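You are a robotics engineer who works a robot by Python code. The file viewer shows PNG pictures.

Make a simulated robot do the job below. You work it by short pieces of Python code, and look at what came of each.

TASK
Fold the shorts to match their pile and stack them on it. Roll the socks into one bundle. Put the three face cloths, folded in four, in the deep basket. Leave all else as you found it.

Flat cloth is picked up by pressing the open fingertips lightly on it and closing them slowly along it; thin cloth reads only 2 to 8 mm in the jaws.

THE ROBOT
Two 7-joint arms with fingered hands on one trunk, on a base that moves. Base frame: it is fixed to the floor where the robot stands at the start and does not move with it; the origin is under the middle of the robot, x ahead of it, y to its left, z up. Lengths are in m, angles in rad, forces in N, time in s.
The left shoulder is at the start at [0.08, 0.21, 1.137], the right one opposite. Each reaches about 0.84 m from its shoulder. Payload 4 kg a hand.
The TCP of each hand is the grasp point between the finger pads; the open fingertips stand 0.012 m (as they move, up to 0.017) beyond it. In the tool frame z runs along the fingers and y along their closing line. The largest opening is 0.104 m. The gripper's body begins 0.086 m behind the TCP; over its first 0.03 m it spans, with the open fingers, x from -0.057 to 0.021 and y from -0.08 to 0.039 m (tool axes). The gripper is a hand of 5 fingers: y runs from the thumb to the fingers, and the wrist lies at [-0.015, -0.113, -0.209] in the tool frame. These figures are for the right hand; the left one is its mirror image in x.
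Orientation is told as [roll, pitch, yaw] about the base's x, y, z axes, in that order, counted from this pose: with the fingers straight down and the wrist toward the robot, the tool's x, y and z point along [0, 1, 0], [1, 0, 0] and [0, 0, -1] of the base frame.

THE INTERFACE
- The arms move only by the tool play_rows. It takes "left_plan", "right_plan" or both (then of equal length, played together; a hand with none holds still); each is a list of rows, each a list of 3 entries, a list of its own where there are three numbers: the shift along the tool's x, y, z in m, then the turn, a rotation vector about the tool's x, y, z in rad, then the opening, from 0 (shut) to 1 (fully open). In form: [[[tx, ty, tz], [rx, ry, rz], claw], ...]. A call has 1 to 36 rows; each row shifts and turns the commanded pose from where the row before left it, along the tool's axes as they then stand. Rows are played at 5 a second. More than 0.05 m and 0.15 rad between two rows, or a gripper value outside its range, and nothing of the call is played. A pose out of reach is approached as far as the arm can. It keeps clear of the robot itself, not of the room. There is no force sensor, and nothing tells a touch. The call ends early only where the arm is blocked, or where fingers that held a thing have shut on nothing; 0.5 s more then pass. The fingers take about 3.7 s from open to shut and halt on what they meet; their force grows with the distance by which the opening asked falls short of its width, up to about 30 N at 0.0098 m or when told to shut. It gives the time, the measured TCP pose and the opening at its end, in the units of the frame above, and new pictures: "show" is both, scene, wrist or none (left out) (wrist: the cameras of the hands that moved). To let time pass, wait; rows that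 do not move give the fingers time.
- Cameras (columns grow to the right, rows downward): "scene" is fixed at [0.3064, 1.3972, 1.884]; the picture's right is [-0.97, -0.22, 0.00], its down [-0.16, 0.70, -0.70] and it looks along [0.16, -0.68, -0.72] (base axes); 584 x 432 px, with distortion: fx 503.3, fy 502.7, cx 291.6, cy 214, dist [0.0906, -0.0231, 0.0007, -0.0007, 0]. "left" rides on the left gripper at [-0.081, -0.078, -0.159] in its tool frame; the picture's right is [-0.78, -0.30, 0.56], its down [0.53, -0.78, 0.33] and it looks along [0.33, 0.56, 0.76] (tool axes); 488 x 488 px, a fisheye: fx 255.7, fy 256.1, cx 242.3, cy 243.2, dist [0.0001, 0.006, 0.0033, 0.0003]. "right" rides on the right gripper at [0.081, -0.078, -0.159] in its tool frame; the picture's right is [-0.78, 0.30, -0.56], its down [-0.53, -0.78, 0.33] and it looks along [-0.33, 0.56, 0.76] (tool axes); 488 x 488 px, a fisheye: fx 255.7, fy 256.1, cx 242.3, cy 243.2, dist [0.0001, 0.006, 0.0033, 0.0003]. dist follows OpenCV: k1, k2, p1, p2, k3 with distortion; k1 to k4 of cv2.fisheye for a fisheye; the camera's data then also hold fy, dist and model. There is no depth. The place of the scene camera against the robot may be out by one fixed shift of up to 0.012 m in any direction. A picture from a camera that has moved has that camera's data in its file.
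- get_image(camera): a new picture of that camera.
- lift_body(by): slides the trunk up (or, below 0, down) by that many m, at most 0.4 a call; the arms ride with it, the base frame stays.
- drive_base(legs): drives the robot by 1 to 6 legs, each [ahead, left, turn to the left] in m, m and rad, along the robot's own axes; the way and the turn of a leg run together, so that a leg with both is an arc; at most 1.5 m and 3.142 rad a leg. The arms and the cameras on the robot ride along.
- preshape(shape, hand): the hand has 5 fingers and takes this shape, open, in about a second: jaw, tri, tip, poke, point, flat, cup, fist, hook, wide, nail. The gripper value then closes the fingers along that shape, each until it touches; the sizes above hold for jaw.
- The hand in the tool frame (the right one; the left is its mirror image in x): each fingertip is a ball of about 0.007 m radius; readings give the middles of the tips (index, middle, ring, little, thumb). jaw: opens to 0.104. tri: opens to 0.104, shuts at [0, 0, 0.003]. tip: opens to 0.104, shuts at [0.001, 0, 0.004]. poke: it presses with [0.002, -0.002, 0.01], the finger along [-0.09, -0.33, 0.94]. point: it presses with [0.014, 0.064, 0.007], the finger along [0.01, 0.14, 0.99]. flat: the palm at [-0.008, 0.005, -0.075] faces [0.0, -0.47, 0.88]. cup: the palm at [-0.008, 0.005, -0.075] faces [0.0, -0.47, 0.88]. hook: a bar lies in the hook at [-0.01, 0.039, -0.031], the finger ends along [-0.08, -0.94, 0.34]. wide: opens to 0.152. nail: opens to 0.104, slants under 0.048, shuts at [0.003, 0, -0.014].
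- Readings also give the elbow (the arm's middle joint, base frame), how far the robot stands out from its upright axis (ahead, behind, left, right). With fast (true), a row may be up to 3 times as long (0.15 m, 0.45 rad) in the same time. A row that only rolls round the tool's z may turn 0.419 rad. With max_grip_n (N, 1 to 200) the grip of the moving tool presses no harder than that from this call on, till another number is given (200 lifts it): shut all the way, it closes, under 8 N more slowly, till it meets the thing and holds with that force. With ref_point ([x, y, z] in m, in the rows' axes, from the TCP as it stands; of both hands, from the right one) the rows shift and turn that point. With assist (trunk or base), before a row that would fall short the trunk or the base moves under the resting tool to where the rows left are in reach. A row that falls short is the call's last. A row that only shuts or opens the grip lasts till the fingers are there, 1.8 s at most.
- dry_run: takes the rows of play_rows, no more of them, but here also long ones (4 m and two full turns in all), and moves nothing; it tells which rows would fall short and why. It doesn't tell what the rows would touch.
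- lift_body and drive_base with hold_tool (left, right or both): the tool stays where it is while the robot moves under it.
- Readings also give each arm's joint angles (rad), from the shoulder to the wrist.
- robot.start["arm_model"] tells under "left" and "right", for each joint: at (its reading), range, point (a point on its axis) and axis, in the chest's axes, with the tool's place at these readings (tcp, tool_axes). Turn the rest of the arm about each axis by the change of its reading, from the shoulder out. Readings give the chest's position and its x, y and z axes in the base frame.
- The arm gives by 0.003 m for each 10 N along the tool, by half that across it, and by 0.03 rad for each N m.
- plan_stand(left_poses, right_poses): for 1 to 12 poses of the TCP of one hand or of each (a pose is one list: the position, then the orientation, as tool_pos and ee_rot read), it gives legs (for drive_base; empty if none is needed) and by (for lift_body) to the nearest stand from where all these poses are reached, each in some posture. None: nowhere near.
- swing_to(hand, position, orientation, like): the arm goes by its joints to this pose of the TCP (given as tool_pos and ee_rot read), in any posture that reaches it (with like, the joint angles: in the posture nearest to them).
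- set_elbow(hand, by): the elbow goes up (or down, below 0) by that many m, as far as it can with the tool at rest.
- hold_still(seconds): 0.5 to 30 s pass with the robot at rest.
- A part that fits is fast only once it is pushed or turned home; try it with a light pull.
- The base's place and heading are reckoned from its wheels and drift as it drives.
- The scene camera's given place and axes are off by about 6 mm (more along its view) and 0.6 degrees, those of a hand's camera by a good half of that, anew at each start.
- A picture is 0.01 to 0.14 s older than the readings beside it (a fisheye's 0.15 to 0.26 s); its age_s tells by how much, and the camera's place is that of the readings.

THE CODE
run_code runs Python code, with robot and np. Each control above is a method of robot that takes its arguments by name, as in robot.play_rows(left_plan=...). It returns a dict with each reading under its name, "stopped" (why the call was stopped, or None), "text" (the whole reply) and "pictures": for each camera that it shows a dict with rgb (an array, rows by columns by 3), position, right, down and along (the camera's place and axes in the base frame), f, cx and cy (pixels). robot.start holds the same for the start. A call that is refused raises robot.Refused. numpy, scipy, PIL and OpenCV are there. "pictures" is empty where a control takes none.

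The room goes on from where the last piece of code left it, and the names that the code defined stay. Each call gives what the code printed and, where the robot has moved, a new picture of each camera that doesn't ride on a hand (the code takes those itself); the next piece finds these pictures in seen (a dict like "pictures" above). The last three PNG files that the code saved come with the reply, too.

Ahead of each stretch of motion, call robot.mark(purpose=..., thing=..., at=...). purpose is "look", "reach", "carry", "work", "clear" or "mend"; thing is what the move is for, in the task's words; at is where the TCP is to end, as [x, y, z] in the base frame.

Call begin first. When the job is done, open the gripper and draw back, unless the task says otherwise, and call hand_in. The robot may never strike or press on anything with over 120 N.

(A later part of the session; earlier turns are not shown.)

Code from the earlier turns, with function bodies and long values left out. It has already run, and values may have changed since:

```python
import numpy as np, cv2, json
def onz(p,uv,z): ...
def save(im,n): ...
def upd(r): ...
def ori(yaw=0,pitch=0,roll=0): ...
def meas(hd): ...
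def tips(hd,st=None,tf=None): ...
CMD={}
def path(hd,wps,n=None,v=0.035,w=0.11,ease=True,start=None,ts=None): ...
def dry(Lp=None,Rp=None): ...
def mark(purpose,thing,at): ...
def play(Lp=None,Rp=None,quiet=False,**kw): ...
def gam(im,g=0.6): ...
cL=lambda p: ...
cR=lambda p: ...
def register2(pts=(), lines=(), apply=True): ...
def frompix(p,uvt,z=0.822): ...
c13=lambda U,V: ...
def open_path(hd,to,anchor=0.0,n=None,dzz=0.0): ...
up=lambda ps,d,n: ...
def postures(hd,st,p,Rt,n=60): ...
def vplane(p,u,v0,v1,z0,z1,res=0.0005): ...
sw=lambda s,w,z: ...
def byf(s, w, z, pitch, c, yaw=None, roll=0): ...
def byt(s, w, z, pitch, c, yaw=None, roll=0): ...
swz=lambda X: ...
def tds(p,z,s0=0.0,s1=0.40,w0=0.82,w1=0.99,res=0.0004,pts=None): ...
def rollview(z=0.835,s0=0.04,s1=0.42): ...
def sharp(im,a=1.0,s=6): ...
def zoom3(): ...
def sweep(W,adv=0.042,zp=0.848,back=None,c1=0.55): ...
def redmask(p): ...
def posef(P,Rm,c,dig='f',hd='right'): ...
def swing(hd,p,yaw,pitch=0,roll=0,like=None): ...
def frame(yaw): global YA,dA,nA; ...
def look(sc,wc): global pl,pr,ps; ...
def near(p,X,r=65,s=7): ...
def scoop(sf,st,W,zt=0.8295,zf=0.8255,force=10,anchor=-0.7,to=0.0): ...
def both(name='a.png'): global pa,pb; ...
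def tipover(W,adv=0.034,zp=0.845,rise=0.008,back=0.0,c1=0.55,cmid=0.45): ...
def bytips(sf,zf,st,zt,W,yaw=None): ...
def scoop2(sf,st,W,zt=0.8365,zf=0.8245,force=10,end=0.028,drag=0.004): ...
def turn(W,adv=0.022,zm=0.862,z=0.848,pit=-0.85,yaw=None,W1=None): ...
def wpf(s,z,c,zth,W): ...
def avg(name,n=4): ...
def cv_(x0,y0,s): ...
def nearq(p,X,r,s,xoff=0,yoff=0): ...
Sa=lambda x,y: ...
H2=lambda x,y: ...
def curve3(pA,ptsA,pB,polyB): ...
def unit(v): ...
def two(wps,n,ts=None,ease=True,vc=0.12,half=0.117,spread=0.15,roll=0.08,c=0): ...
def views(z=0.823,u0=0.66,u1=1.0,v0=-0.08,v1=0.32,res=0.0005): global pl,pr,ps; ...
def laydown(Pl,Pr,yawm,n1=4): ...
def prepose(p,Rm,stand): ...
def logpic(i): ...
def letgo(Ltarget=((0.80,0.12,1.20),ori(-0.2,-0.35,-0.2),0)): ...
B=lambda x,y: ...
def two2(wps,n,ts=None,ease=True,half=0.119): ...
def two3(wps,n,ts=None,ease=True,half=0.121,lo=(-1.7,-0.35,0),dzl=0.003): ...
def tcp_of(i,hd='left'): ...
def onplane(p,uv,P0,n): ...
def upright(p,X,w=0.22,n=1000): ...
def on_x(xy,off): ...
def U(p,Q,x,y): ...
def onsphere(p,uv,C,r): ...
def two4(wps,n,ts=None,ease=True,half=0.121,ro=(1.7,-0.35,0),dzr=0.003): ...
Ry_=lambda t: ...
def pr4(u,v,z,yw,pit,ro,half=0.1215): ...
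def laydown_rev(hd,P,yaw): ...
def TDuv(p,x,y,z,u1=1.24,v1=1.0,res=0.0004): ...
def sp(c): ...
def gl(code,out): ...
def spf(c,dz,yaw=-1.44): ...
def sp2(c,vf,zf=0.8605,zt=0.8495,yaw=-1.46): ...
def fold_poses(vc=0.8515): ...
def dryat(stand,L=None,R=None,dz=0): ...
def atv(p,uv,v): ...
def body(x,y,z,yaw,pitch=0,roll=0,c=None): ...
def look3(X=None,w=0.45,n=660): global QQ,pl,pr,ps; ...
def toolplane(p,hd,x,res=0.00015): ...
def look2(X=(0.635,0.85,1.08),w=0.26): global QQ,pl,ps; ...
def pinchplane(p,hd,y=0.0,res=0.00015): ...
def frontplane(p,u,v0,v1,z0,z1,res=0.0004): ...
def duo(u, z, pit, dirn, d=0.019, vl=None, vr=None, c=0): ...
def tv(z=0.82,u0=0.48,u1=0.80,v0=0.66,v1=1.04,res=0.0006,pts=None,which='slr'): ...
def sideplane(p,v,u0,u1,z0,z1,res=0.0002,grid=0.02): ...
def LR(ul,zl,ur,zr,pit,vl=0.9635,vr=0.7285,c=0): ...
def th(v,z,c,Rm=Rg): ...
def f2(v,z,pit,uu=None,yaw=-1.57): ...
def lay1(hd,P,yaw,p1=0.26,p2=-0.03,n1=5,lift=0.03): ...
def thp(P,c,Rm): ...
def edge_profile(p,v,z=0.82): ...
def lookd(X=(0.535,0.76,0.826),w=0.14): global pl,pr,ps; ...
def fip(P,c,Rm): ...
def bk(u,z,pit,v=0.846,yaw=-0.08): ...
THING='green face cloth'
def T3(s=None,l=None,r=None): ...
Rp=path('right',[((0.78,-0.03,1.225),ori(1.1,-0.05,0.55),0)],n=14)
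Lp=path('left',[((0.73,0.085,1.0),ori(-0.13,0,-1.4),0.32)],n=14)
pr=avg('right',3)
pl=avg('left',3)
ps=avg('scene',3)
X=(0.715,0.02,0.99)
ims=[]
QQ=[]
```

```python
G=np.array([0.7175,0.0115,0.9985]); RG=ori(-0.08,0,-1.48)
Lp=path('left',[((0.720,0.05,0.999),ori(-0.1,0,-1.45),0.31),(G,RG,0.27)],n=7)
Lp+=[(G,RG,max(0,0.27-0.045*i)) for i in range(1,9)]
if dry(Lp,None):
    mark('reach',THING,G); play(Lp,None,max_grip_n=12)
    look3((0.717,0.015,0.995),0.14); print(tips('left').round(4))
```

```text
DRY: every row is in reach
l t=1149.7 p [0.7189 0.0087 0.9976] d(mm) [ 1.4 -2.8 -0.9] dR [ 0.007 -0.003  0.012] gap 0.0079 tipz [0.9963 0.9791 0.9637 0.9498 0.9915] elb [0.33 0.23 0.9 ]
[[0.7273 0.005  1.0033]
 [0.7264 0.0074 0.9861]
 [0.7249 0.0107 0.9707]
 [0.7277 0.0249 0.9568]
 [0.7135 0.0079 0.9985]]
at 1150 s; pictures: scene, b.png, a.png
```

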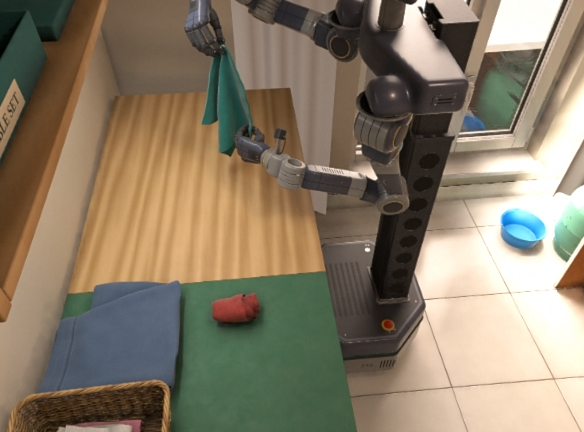

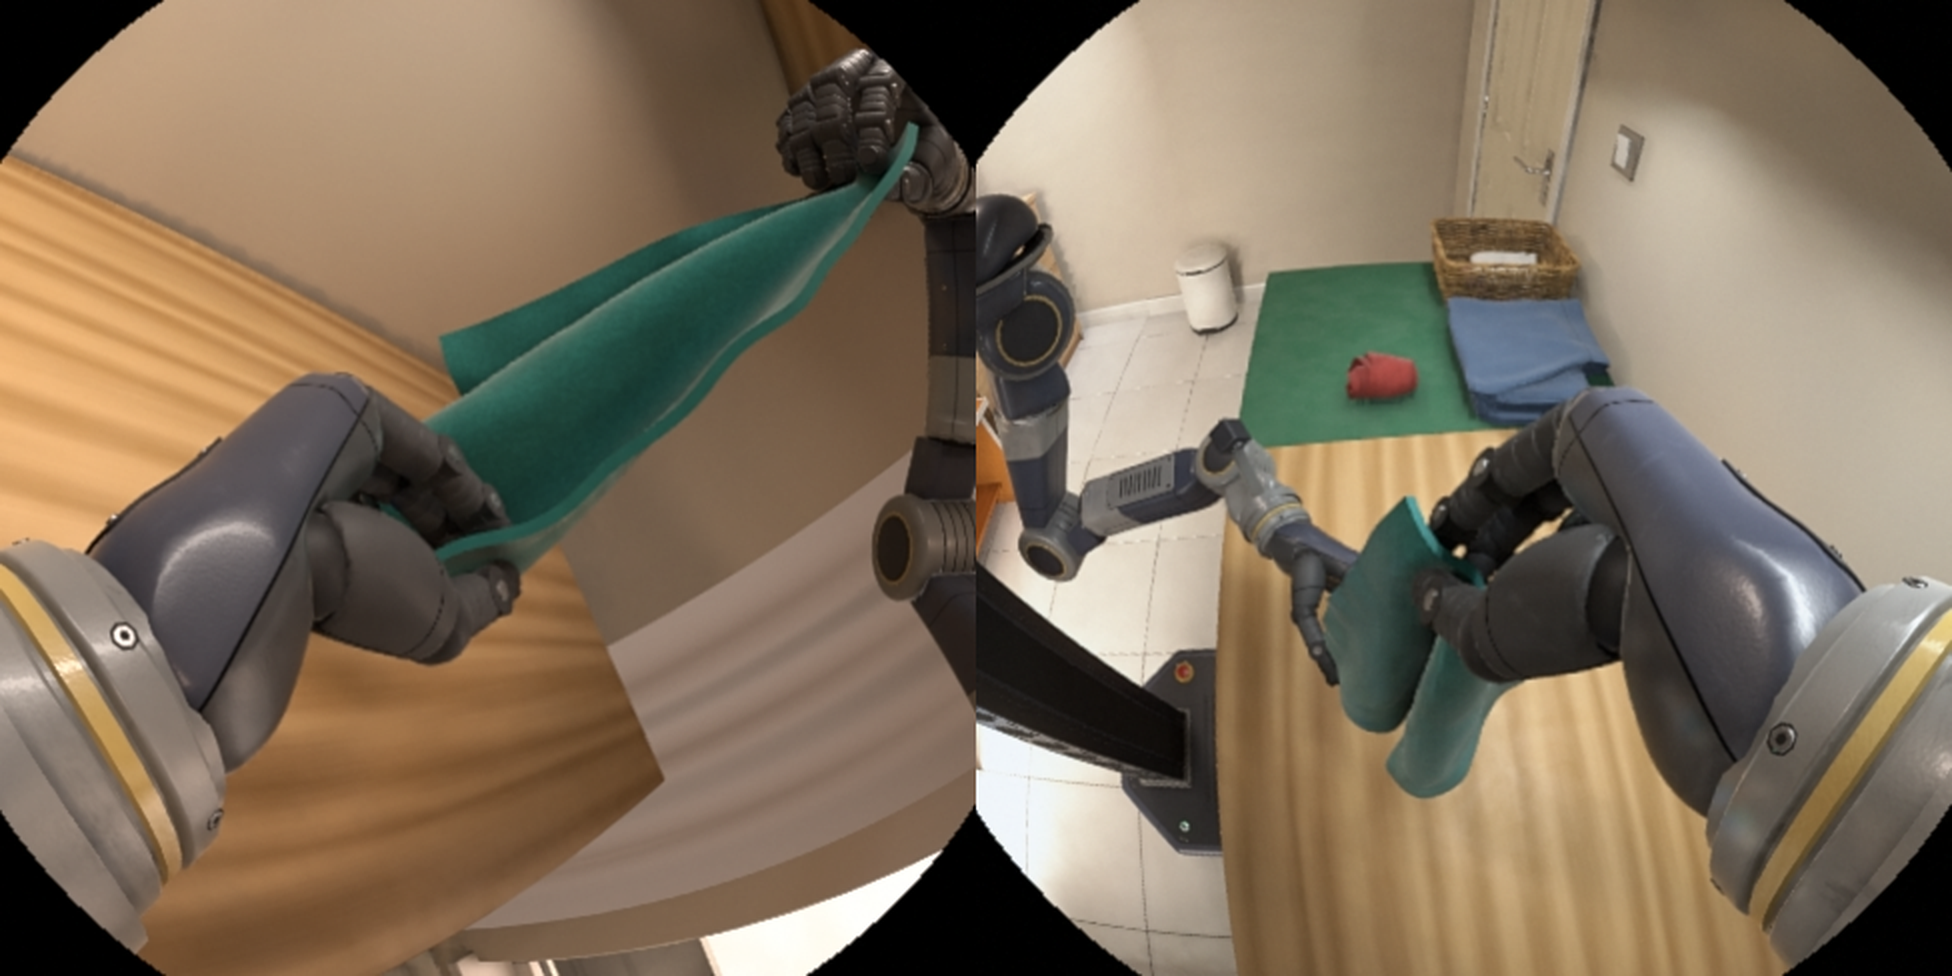

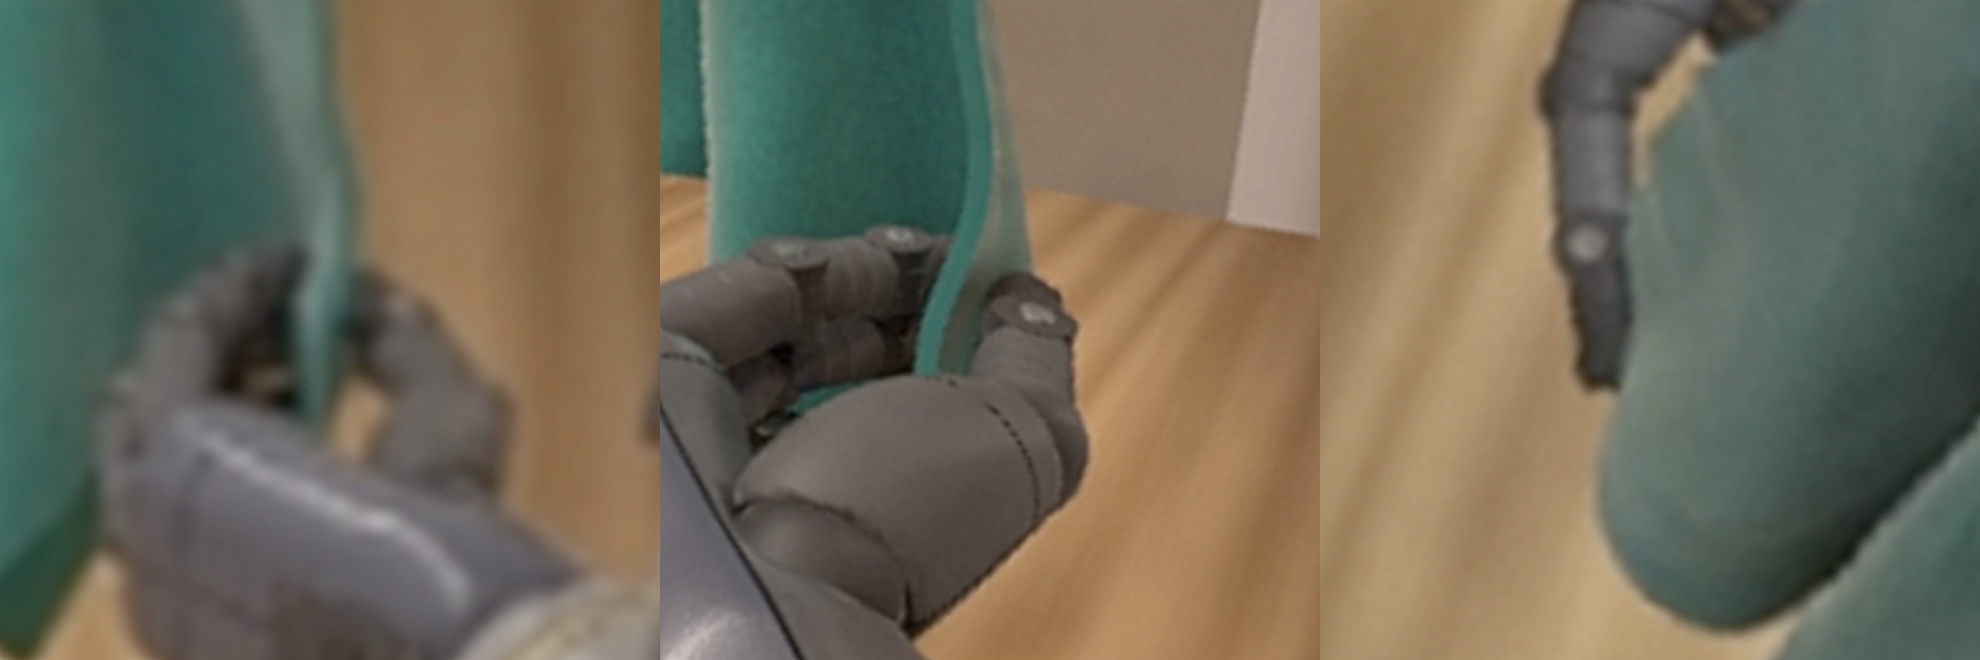

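```python
Lw=[((0.742,0.105,1.065),ori(-0.12,-0.03,-0.9),0),((0.765,0.15,1.15),ori(-0.15,-0.08,-0.25),0),((0.778,0.135,1.21),ori(-0.15,-0.12,0.0),0),((0.78,0.085,1.23),ori(-0.15,-0.15,0.1),0)]
Rw=[((0.777,-0.058,1.21),ori(0.65,-0.05,0.8),0),((0.773,-0.072,1.15),ori(0.3,-0.05,1.15),0),((0.775,-0.04,1.07),ori(0.15,0,1.4),0),((0.78,0.015,1.018),ori(0.1,0,1.5),0)]
Lp=path('left',Lw,n=26,ts=[0.27,0.54,0.78,1]); Rp=path('right',Rw,n=26,ts=[0.27,0.54,0.78,1])
print(np.round([np.linalg.norm(a[0]-b[0]) for a,b in zip(Lp,Rp)],3))
ok=dry(Lp,Rp)
```

```text
[0.238 0.236 0.234 0.231 0.228 0.225 0.223 0.221 0.219 0.218 0.218 0.22  0.221 0.222 0.221 0.22  0.22  0.222 0.224 0.225 0.224 0.224 0.223 0.223 0.223 0.223]
DRY: every row is in reach
at 1150 s; pictures: scene
```

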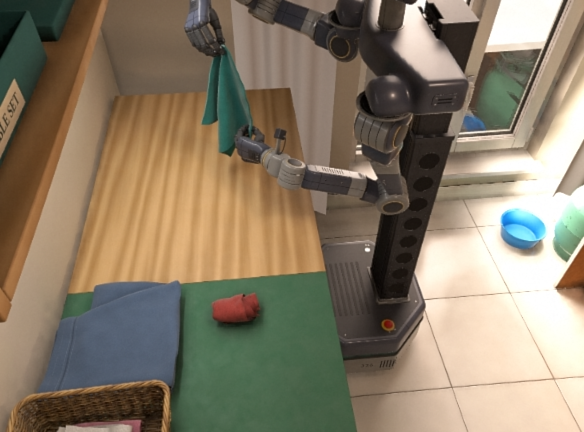

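```python
mark('work',THING,(0.78,0.015,1.018)); play(Lp,Rp); upd(robot.hold_still(seconds=1.0))
look3((0.78,0.05,1.05),0.46)
```

```text
l t=1155.5 p [0.7797 0.0819 1.2301] d(mm) [-0.3 -3.1  0.1] dR [ 0.002 -0.004  0.009] gap 0.0073 tipz [1.2215 1.222  1.2263 1.2397 1.2211] elb [0.69 0.36 1.29]
r t=1155.5 p [0.7803 0.015  1.0182] d(mm) [ 0.3 -0.   0.2] dR [-0.004 -0.002  0.003] gap 0.005 tipz [1.0177 0.9996 0.9834 0.9689 1.013 ] elb [ 0.41 -0.27  0.92]
at 1157 s; pictures: scene, b.png, a.png
```

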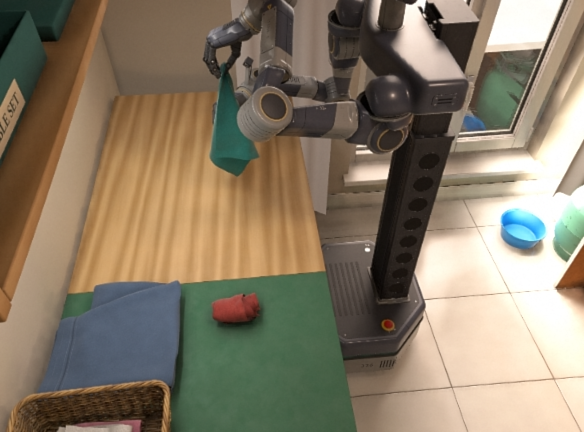

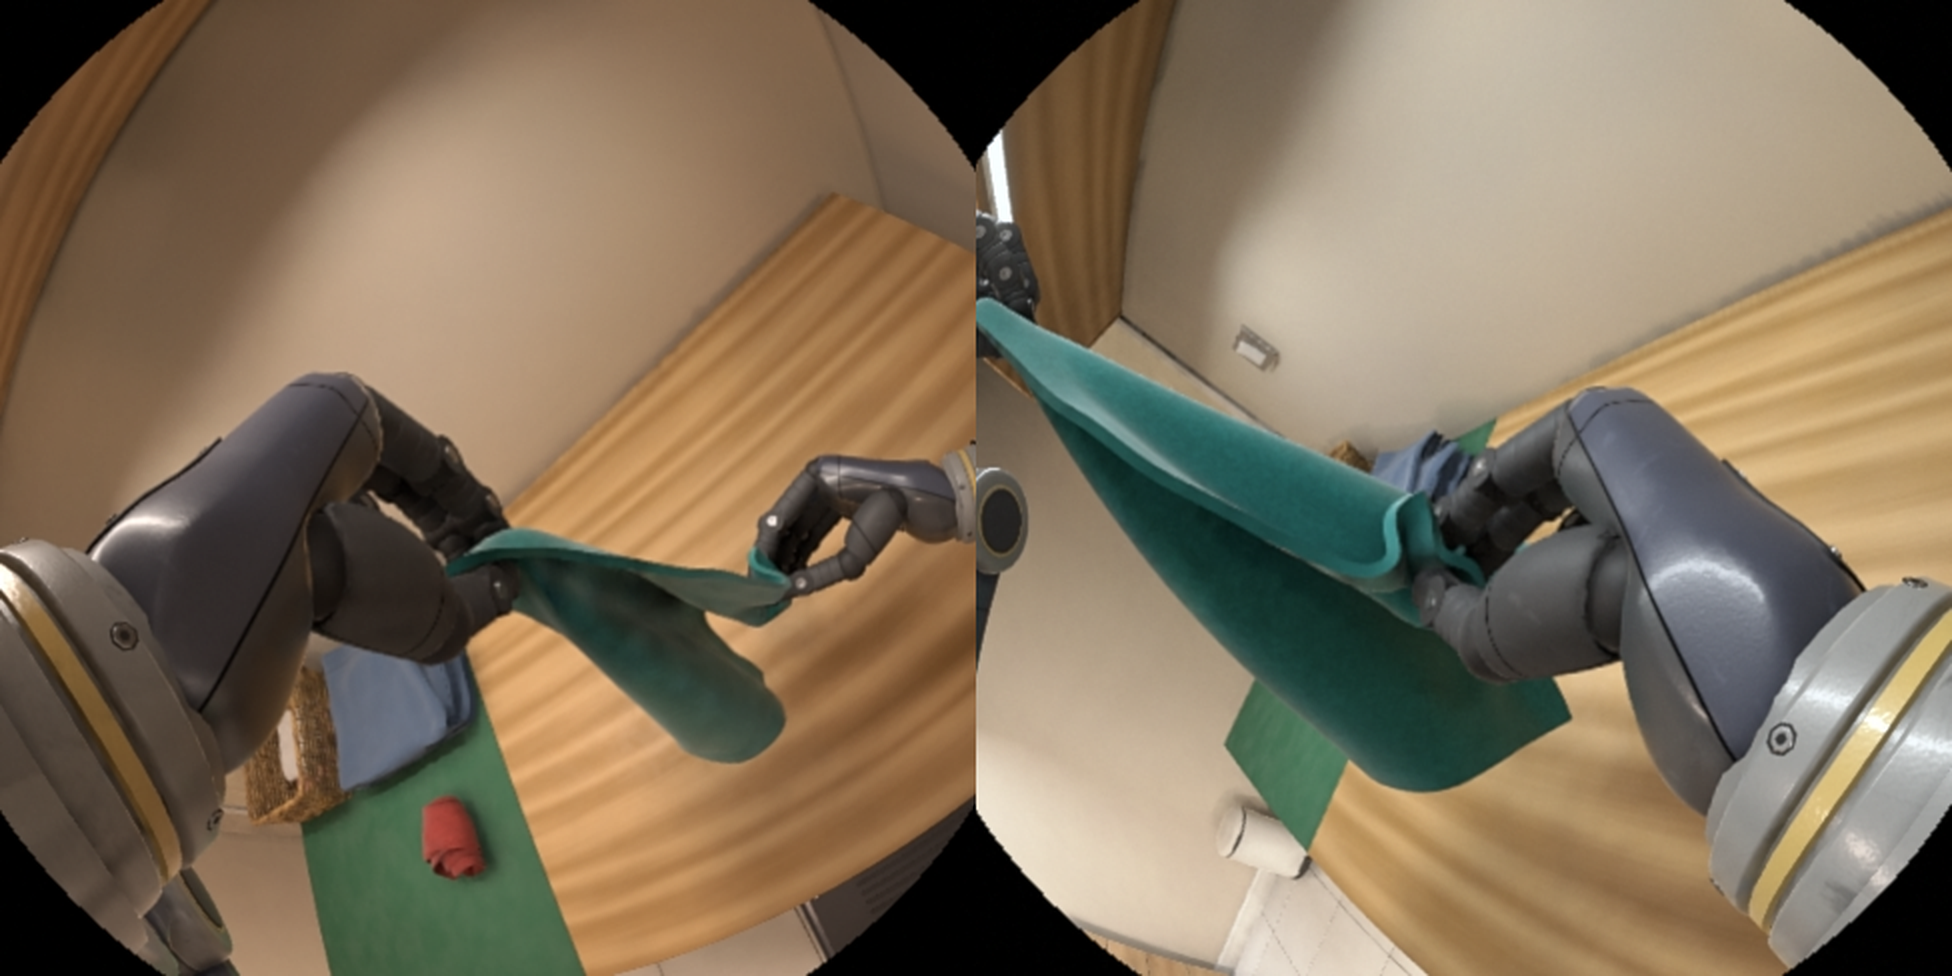

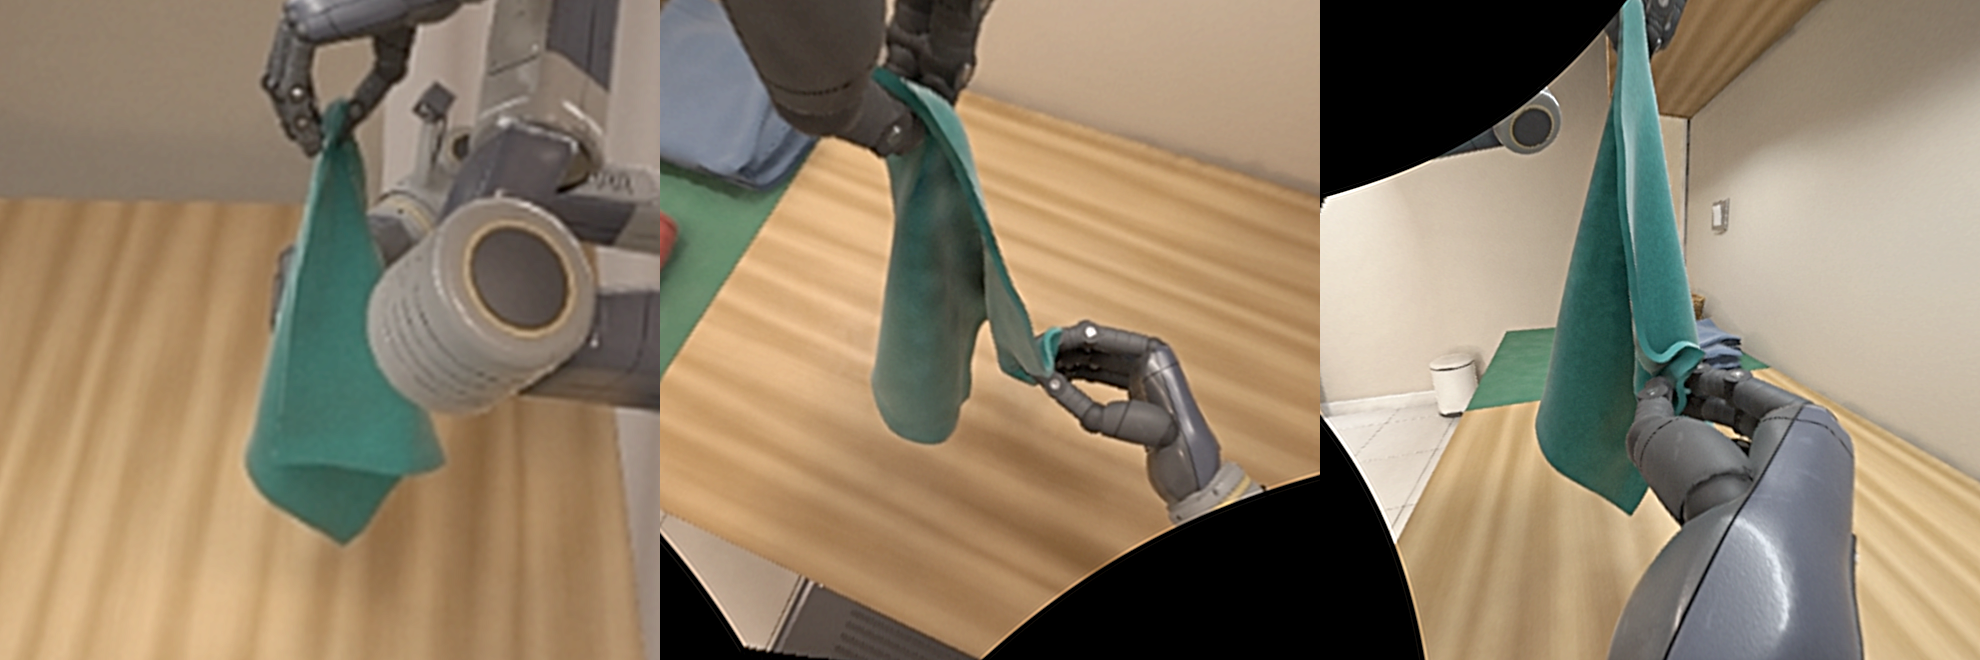

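```python
Rp=path('right',[((0.781,0.008,1.013),ori(0.1,0,1.5),0.2),((0.782,-0.005,1.005),ori(0.1,0,1.5),0.4)],n=9,ease=False)
mark('reach',THING,(0.782,-0.005,1.005)); play(None,Rp); upd(robot.hold_still(seconds=1.2))
look3((0.78,0.02,1.01),0.2); print(tips('right').round(3))
```

```text
r t=1159.7 p [ 0.7819 -0.0054  1.0055] d(mm) [-0.1 -0.4  0.5] dR [ 0.004 -0.002  0.001] gap 0.0393 tipz [1.0045 0.9866 0.9709 0.9574 0.9974] elb [ 0.4  -0.27  0.92]
[[ 0.809  0.002  1.011]
 [ 0.809  0.001  0.994]
 [ 0.81  -0.005  0.978]
 [ 0.813 -0.017  0.964]
 [ 0.754 -0.006  1.004]]
at 1162 s; pictures: scene, b.png, a.png
```

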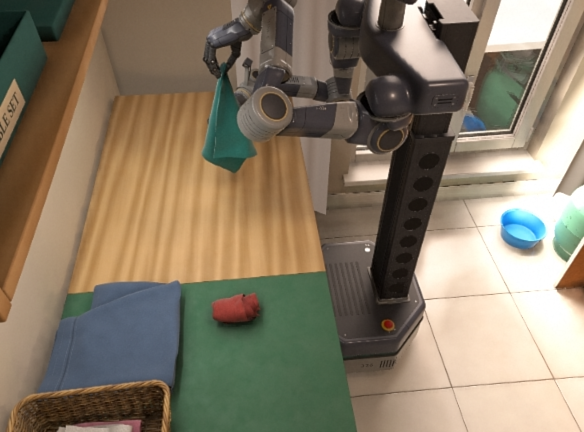

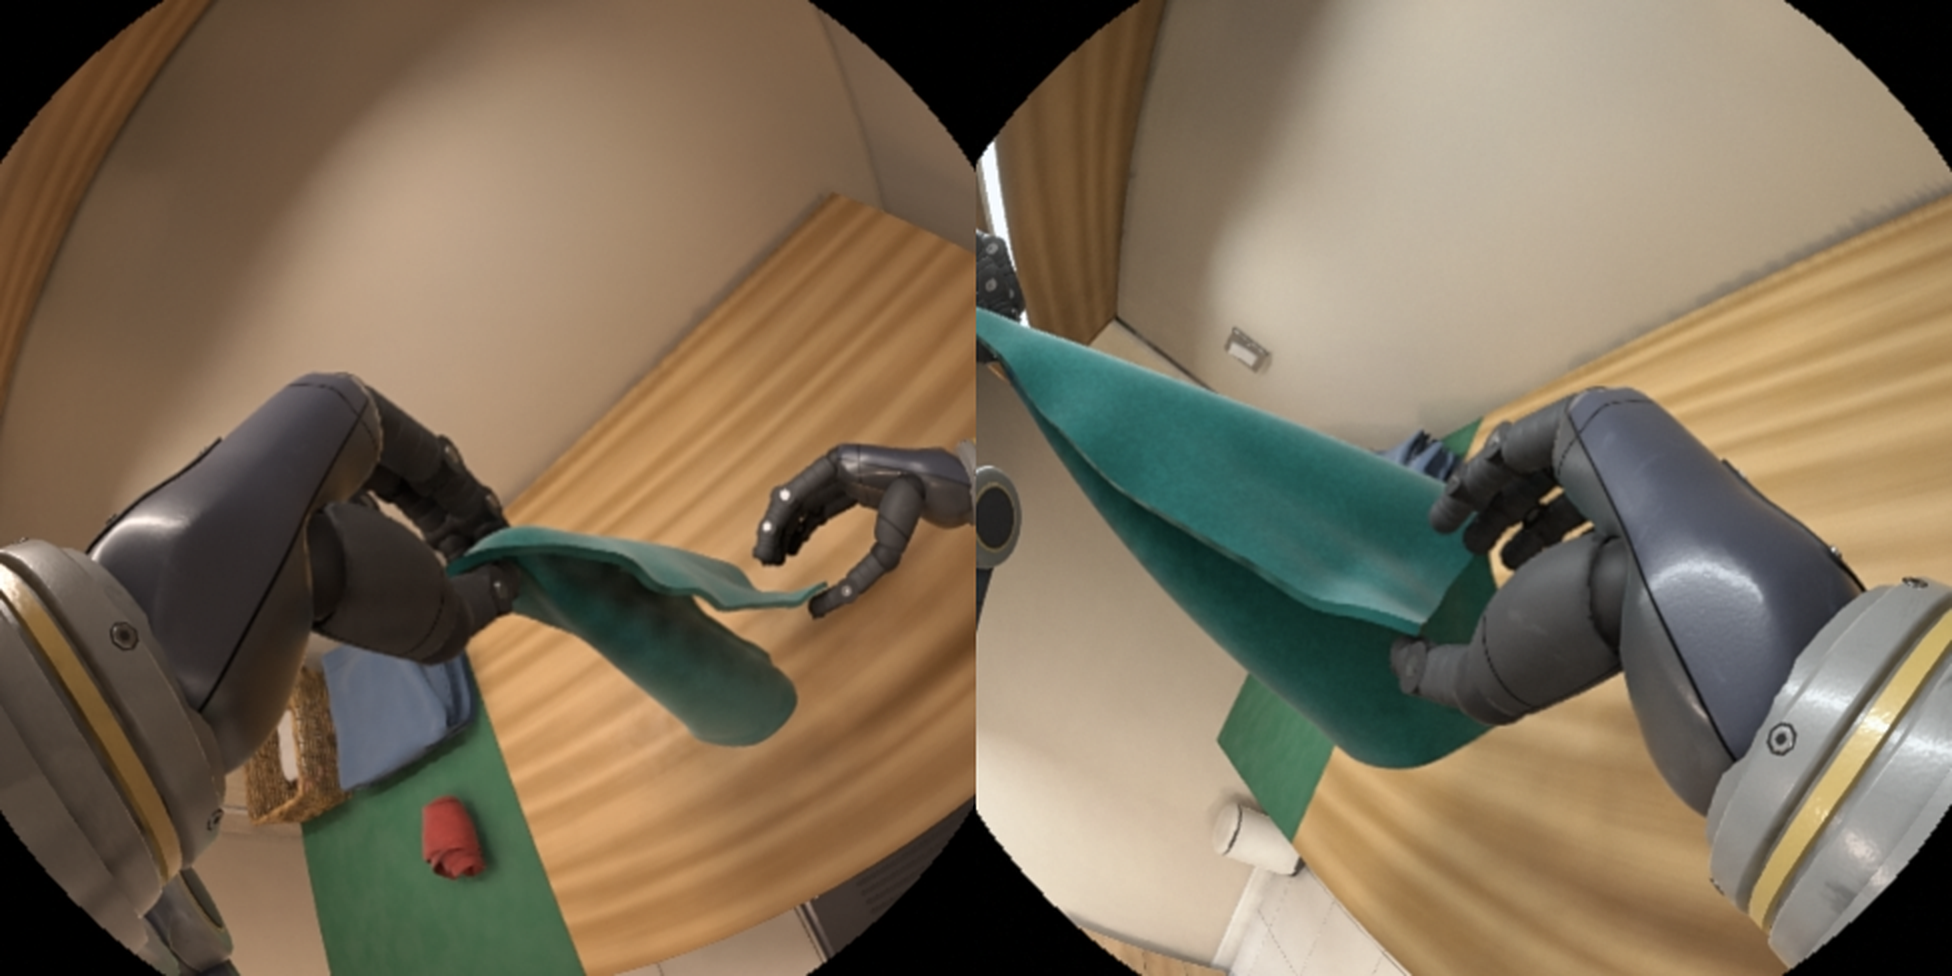

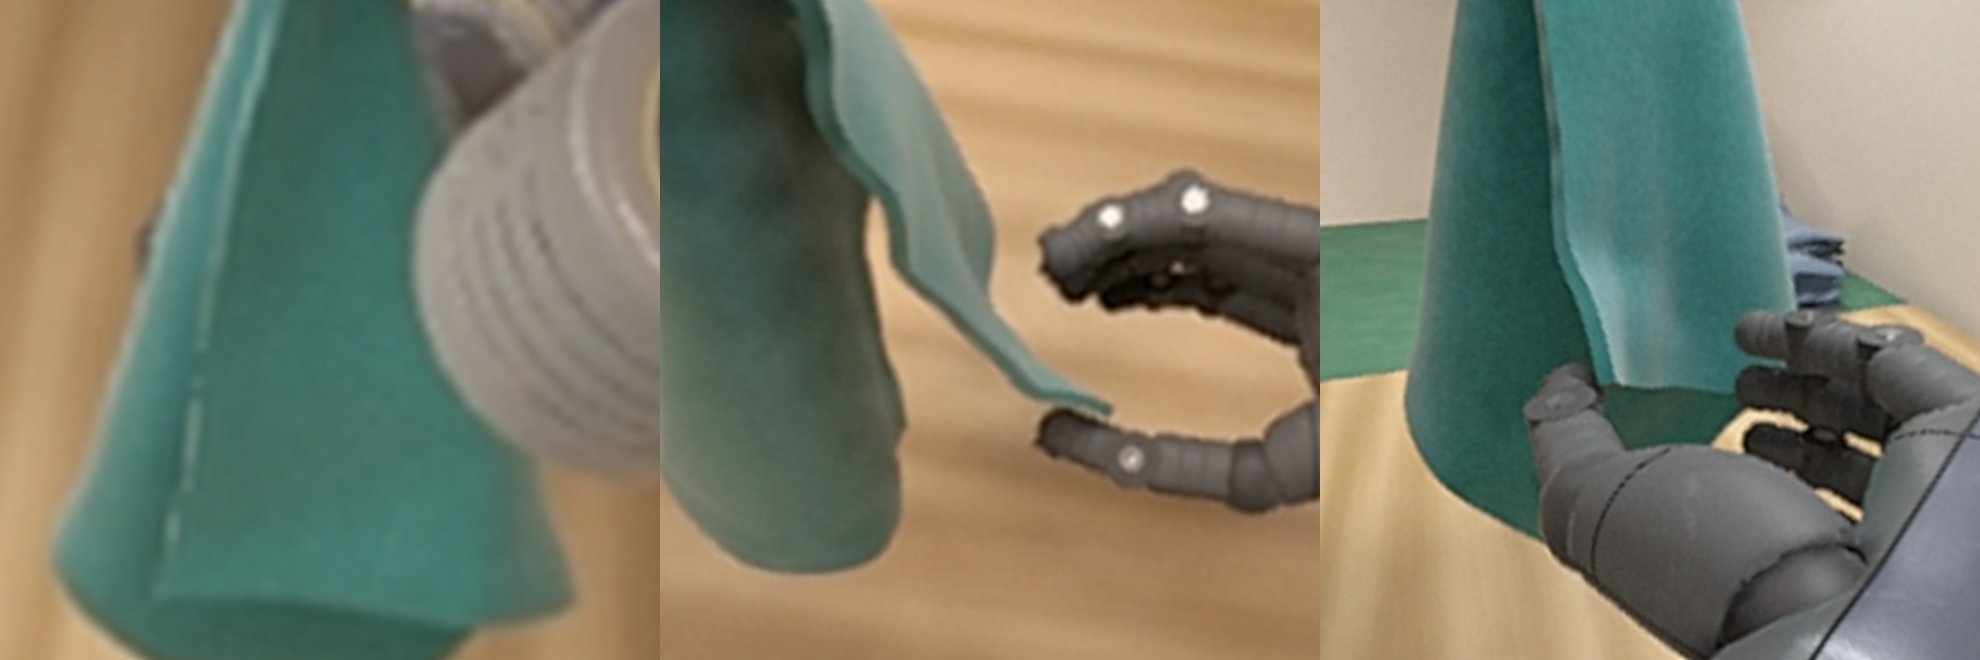

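```python
print('A',T3(None,(1112,409),(1608,384)))
print('thumb',T3(None,(1062,432),(1570,388)),tips('right')[4].round(4))
hemR=[U(pr,QQ[2],x-1320,y) for x,y in[(1608,384),(1597,340),(1583,295),(1565,250),(1556,160),(1548,60)]]
hemL=[U(pl,QQ[1],x-660,y) for x,y in[(1112,409),(1040,392),(985,338),(900,262),(885,195),(835,140),(815,60)]]
print('hem'); curve3(pr,hemR,pl,hemL)
botR=[U(pr,QQ[2],x-1320,y) for x,y in[(1630,385),(1660,387),(1700,390),(1735,393)]]
botL=[U(pl,QQ[1],x-660,y) for x,y in[(1112,405),(1050,375),(992,305),(994,240),(960,160)]]
print('bottom'); curve3(pr,botR,pl,botL)
```

```text
A (array([ 0.7581, -0.0189,  1.0153]), [0.0012, 0.0012])
thumb (array([ 0.751 , -0.0055,  1.0084]), [0.001, 0.001]) [ 0.7542 -0.0057  1.0044]
hem
[ 0.7581 -0.0189  1.0153] 0.0024 0
[0.7601 0.0023 1.0173] 0.0014 31
[0.7566 0.0023 1.0306] 0.001 31
[0.7528 0.0024 1.0431] 0.0016 31
[0.7519 0.0078 1.0642] 0.0001 42
[0.7531 0.0177 1.0867] 0.0 64
bottom
[ 0.7643 -0.0123  1.0102] 0.0 16
[0.7789 0.007  0.9973] 0.0 64
[0.7978 0.0219 0.9855] 0.0 105
[0.8113 0.0235 0.9813] 0.0002 127
at 1162 s; pictures: none, as the robot has not moved
```

```python
RG=ori(-0.15,-0.1,1.17); G=np.array([0.7735,0.0055,1.0185])
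Rp=path('right',[((0.777,-0.001,1.011),ori(-0.02,-0.05,1.33),0.38),(G,RG,0.3)],n=7)
if dry(None,Rp):
    mark('reach',THING,G); play(None,Rp); upd(robot.hold_still(seconds=0.6))
    look3((0.775,0.005,1.02),0.13); print(tips('right').round(3))
```

```text
DRY: every row is in reach
r t=1164.6 p [0.7732 0.0057 1.0185] d(mm) [-0.3  0.2  0. ] dR [0.004 0.004 0.002] gap 0.0323 tipz [1.0176 1.0022 0.9877 0.979  1.0077] elb [ 0.39 -0.28  0.93]
[[ 0.796  0.008  1.024]
 [ 0.797  0.002  1.009]
 [ 0.797 -0.008  0.995]
 [ 0.797 -0.026  0.986]
 [ 0.751  0.012  1.015]]
at 1165 s; pictures: scene, b.png, a.png
```

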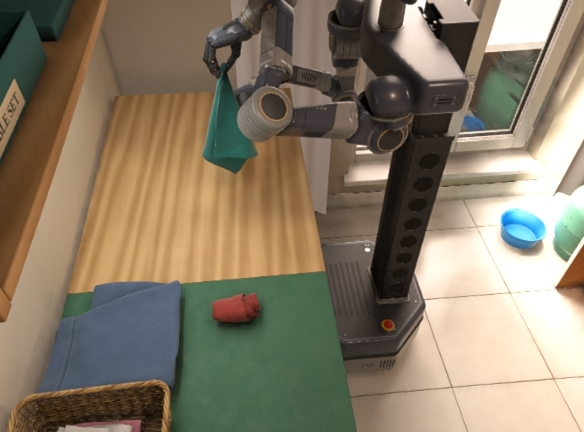

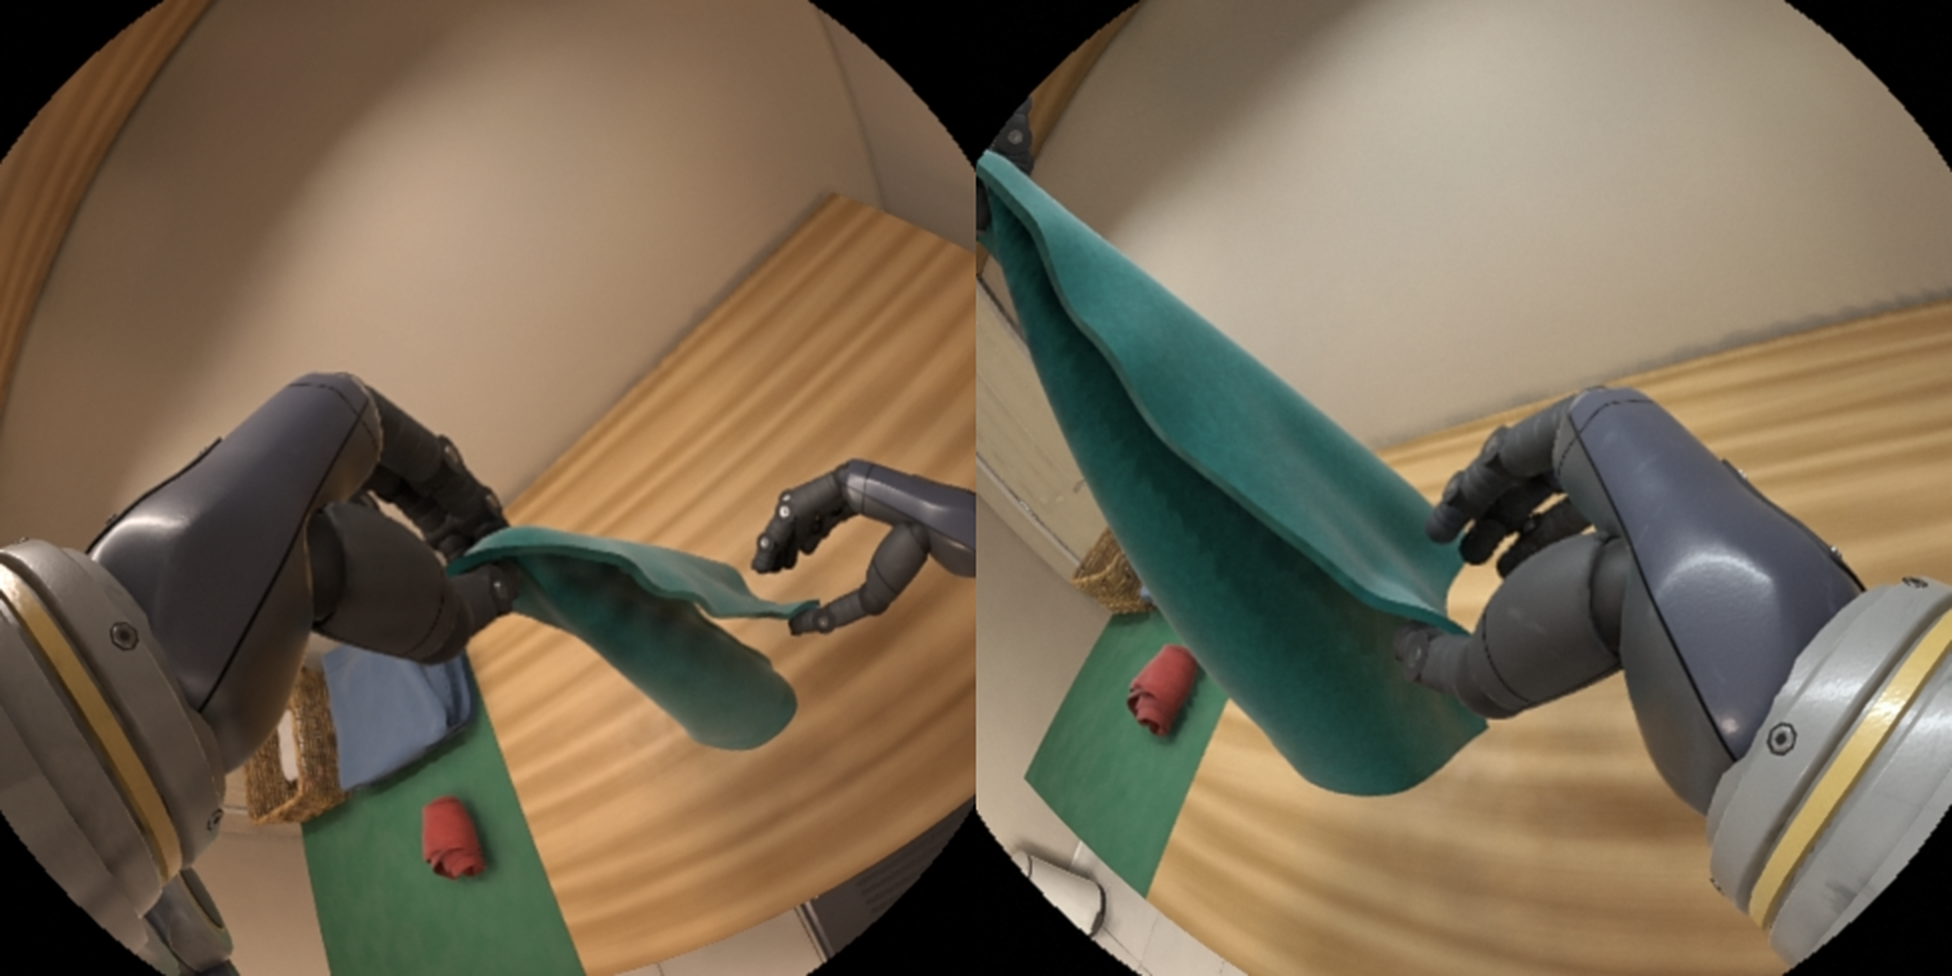

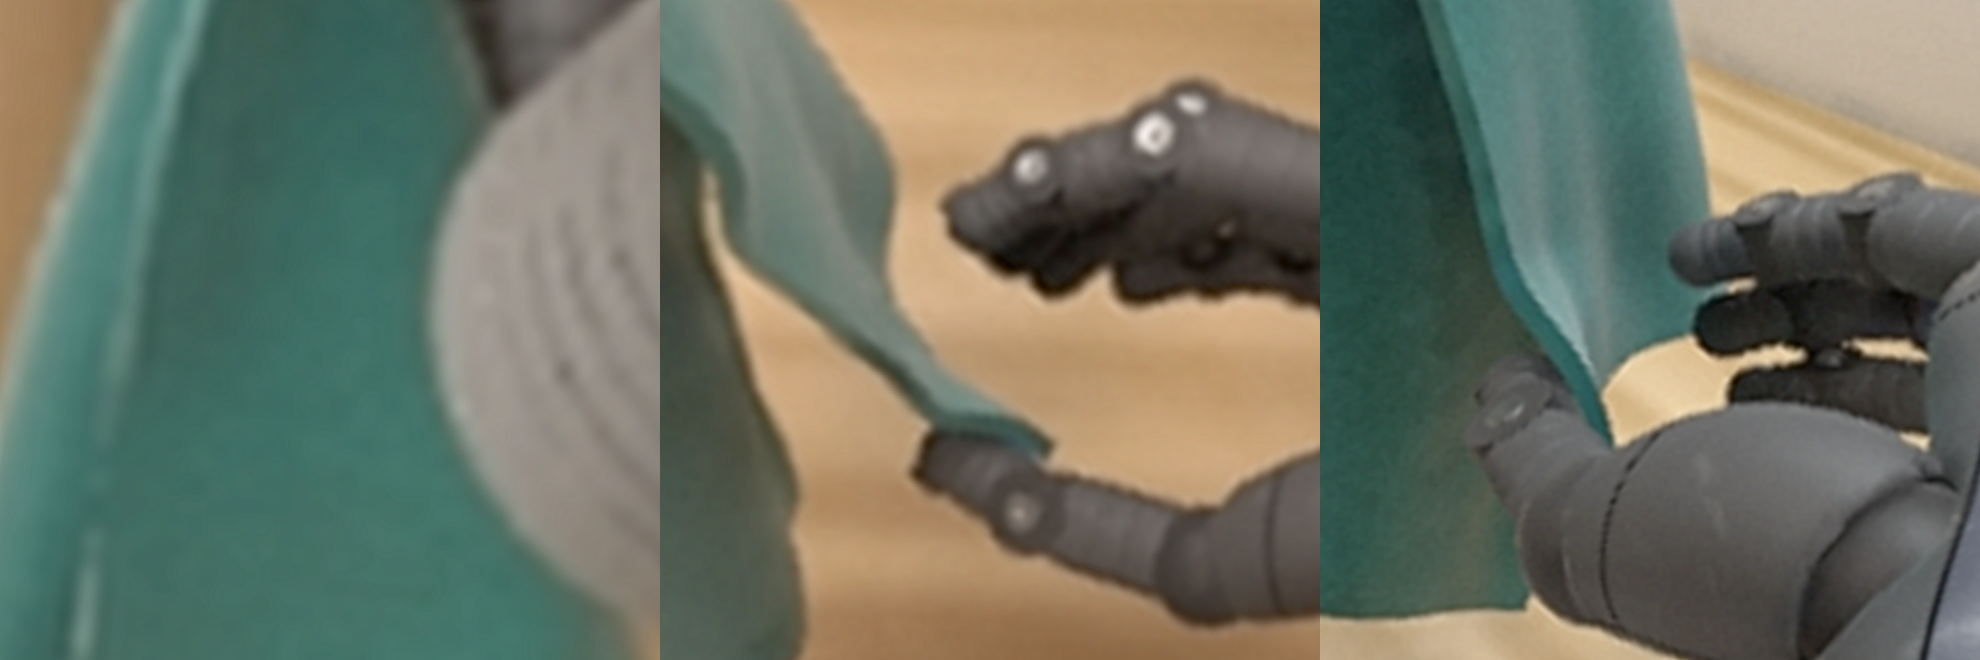

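```python
hemR=[U(pr,QQ[2],x-1320,y) for x,y in[(1603,440),(1585,390),(1550,335),(1510,275),(1485,200),(1455,90),(1432,10)]]
hemL=[U(pl,QQ[1],x-660,y) for x,y in[(1052,448),(1000,425),(935,412),(860,340),(735,245),(725,180),(670,100)]]
p_,R_=meas('right')[:2]
H=curve3(pr,hemR,pl,hemL); print(((H-p_)@R_).round(4))
botR=[U(pr,QQ[2],x-1320,y) for x,y in[(1610,420),(1605,390),(1630,355),(1665,343),(1695,333)]]
botL=[U(pl,QQ[1],x-660,y) for x,y in[(1052,440),(1000,405),(940,365),(895,300),(890,200),(860,110)]]
B_=curve3(pr,botR,pl,botL); print(((B_-p_)@R_).round(4))
```

```text
[0.7807 0.0262 0.9685] 0.0 66
[0.7572 0.0052 1.016 ] 0.0 26
[0.7559 0.0126 1.0263] 0.0 41
[0.7512 0.0149 1.0421] 0.0018 46
[0.7469 0.0141 1.0596] 0.0008 46
[0.7456 0.0169 1.0779] 0.0 57
[0.7359 0.0052 1.0961] 0.0 27
[[-0.0378 -0.0006  0.0389]
 [-0.0018 -0.0161 -0.0024]
 [ 0.0105 -0.0175  0.0001]
 [ 0.0261 -0.021  -0.0047]
 [ 0.042  -0.0234 -0.0129]
 [ 0.0599 -0.0233 -0.0177]
 [ 0.0723 -0.0295 -0.037 ]]
[ 0.7523 -0.0071  1.0204] 0.0009 0
[ 0.7529 -0.0049  1.0257] 0.0 7
[0.7891 0.0246 0.9921] 0.0 101
[0.8039 0.0269 0.985 ] 0.0 128
[0.8168 0.028  0.9796] 0.0001 150
[[-0.0025 -0.0187 -0.0161]
 [ 0.0032 -0.018  -0.016 ]
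 [-0.017   0.0101  0.0299]
 [-0.0231  0.0237  0.0372]
 [-0.028   0.0357  0.0426]]
at 1165 s; pictures: none, as the robot has not moved
```

```python
G=CMD['right'][0]+RG@np.array([0.011,-0.007,0.011]); print(G)
Rp=path('right',[(CMD['right'][0]+RG@np.array([0.003,-0.006,0.002]),RG,0.3),(G,RG,0.28)],n=5)
if dry(None,Rp):
    mark('reach',THING,G); play(None,Rp); upd(robot.hold_still(seconds=0.5))
    look3((0.77,0.015,1.025),0.11); print(tips('right').round(3))
```

```text
[0.7682 0.0209 1.0236]
DRY: every row is in reach
r t=1166.7 p [0.7681 0.0211 1.0237] d(mm) [-0.1  0.2  0.1] dR [0.004 0.004 0.002] gap 0.029 tipz [1.0222 1.007  0.9938 0.9856 1.0129] elb [ 0.39 -0.27  0.92]
[[ 0.789  0.024  1.029]
 [ 0.791  0.017  1.014]
 [ 0.791  0.007  1.001]
 [ 0.793 -0.01   0.992]
 [ 0.746  0.027  1.02 ]]
at 1168 s; pictures: scene, b.png, a.png
```

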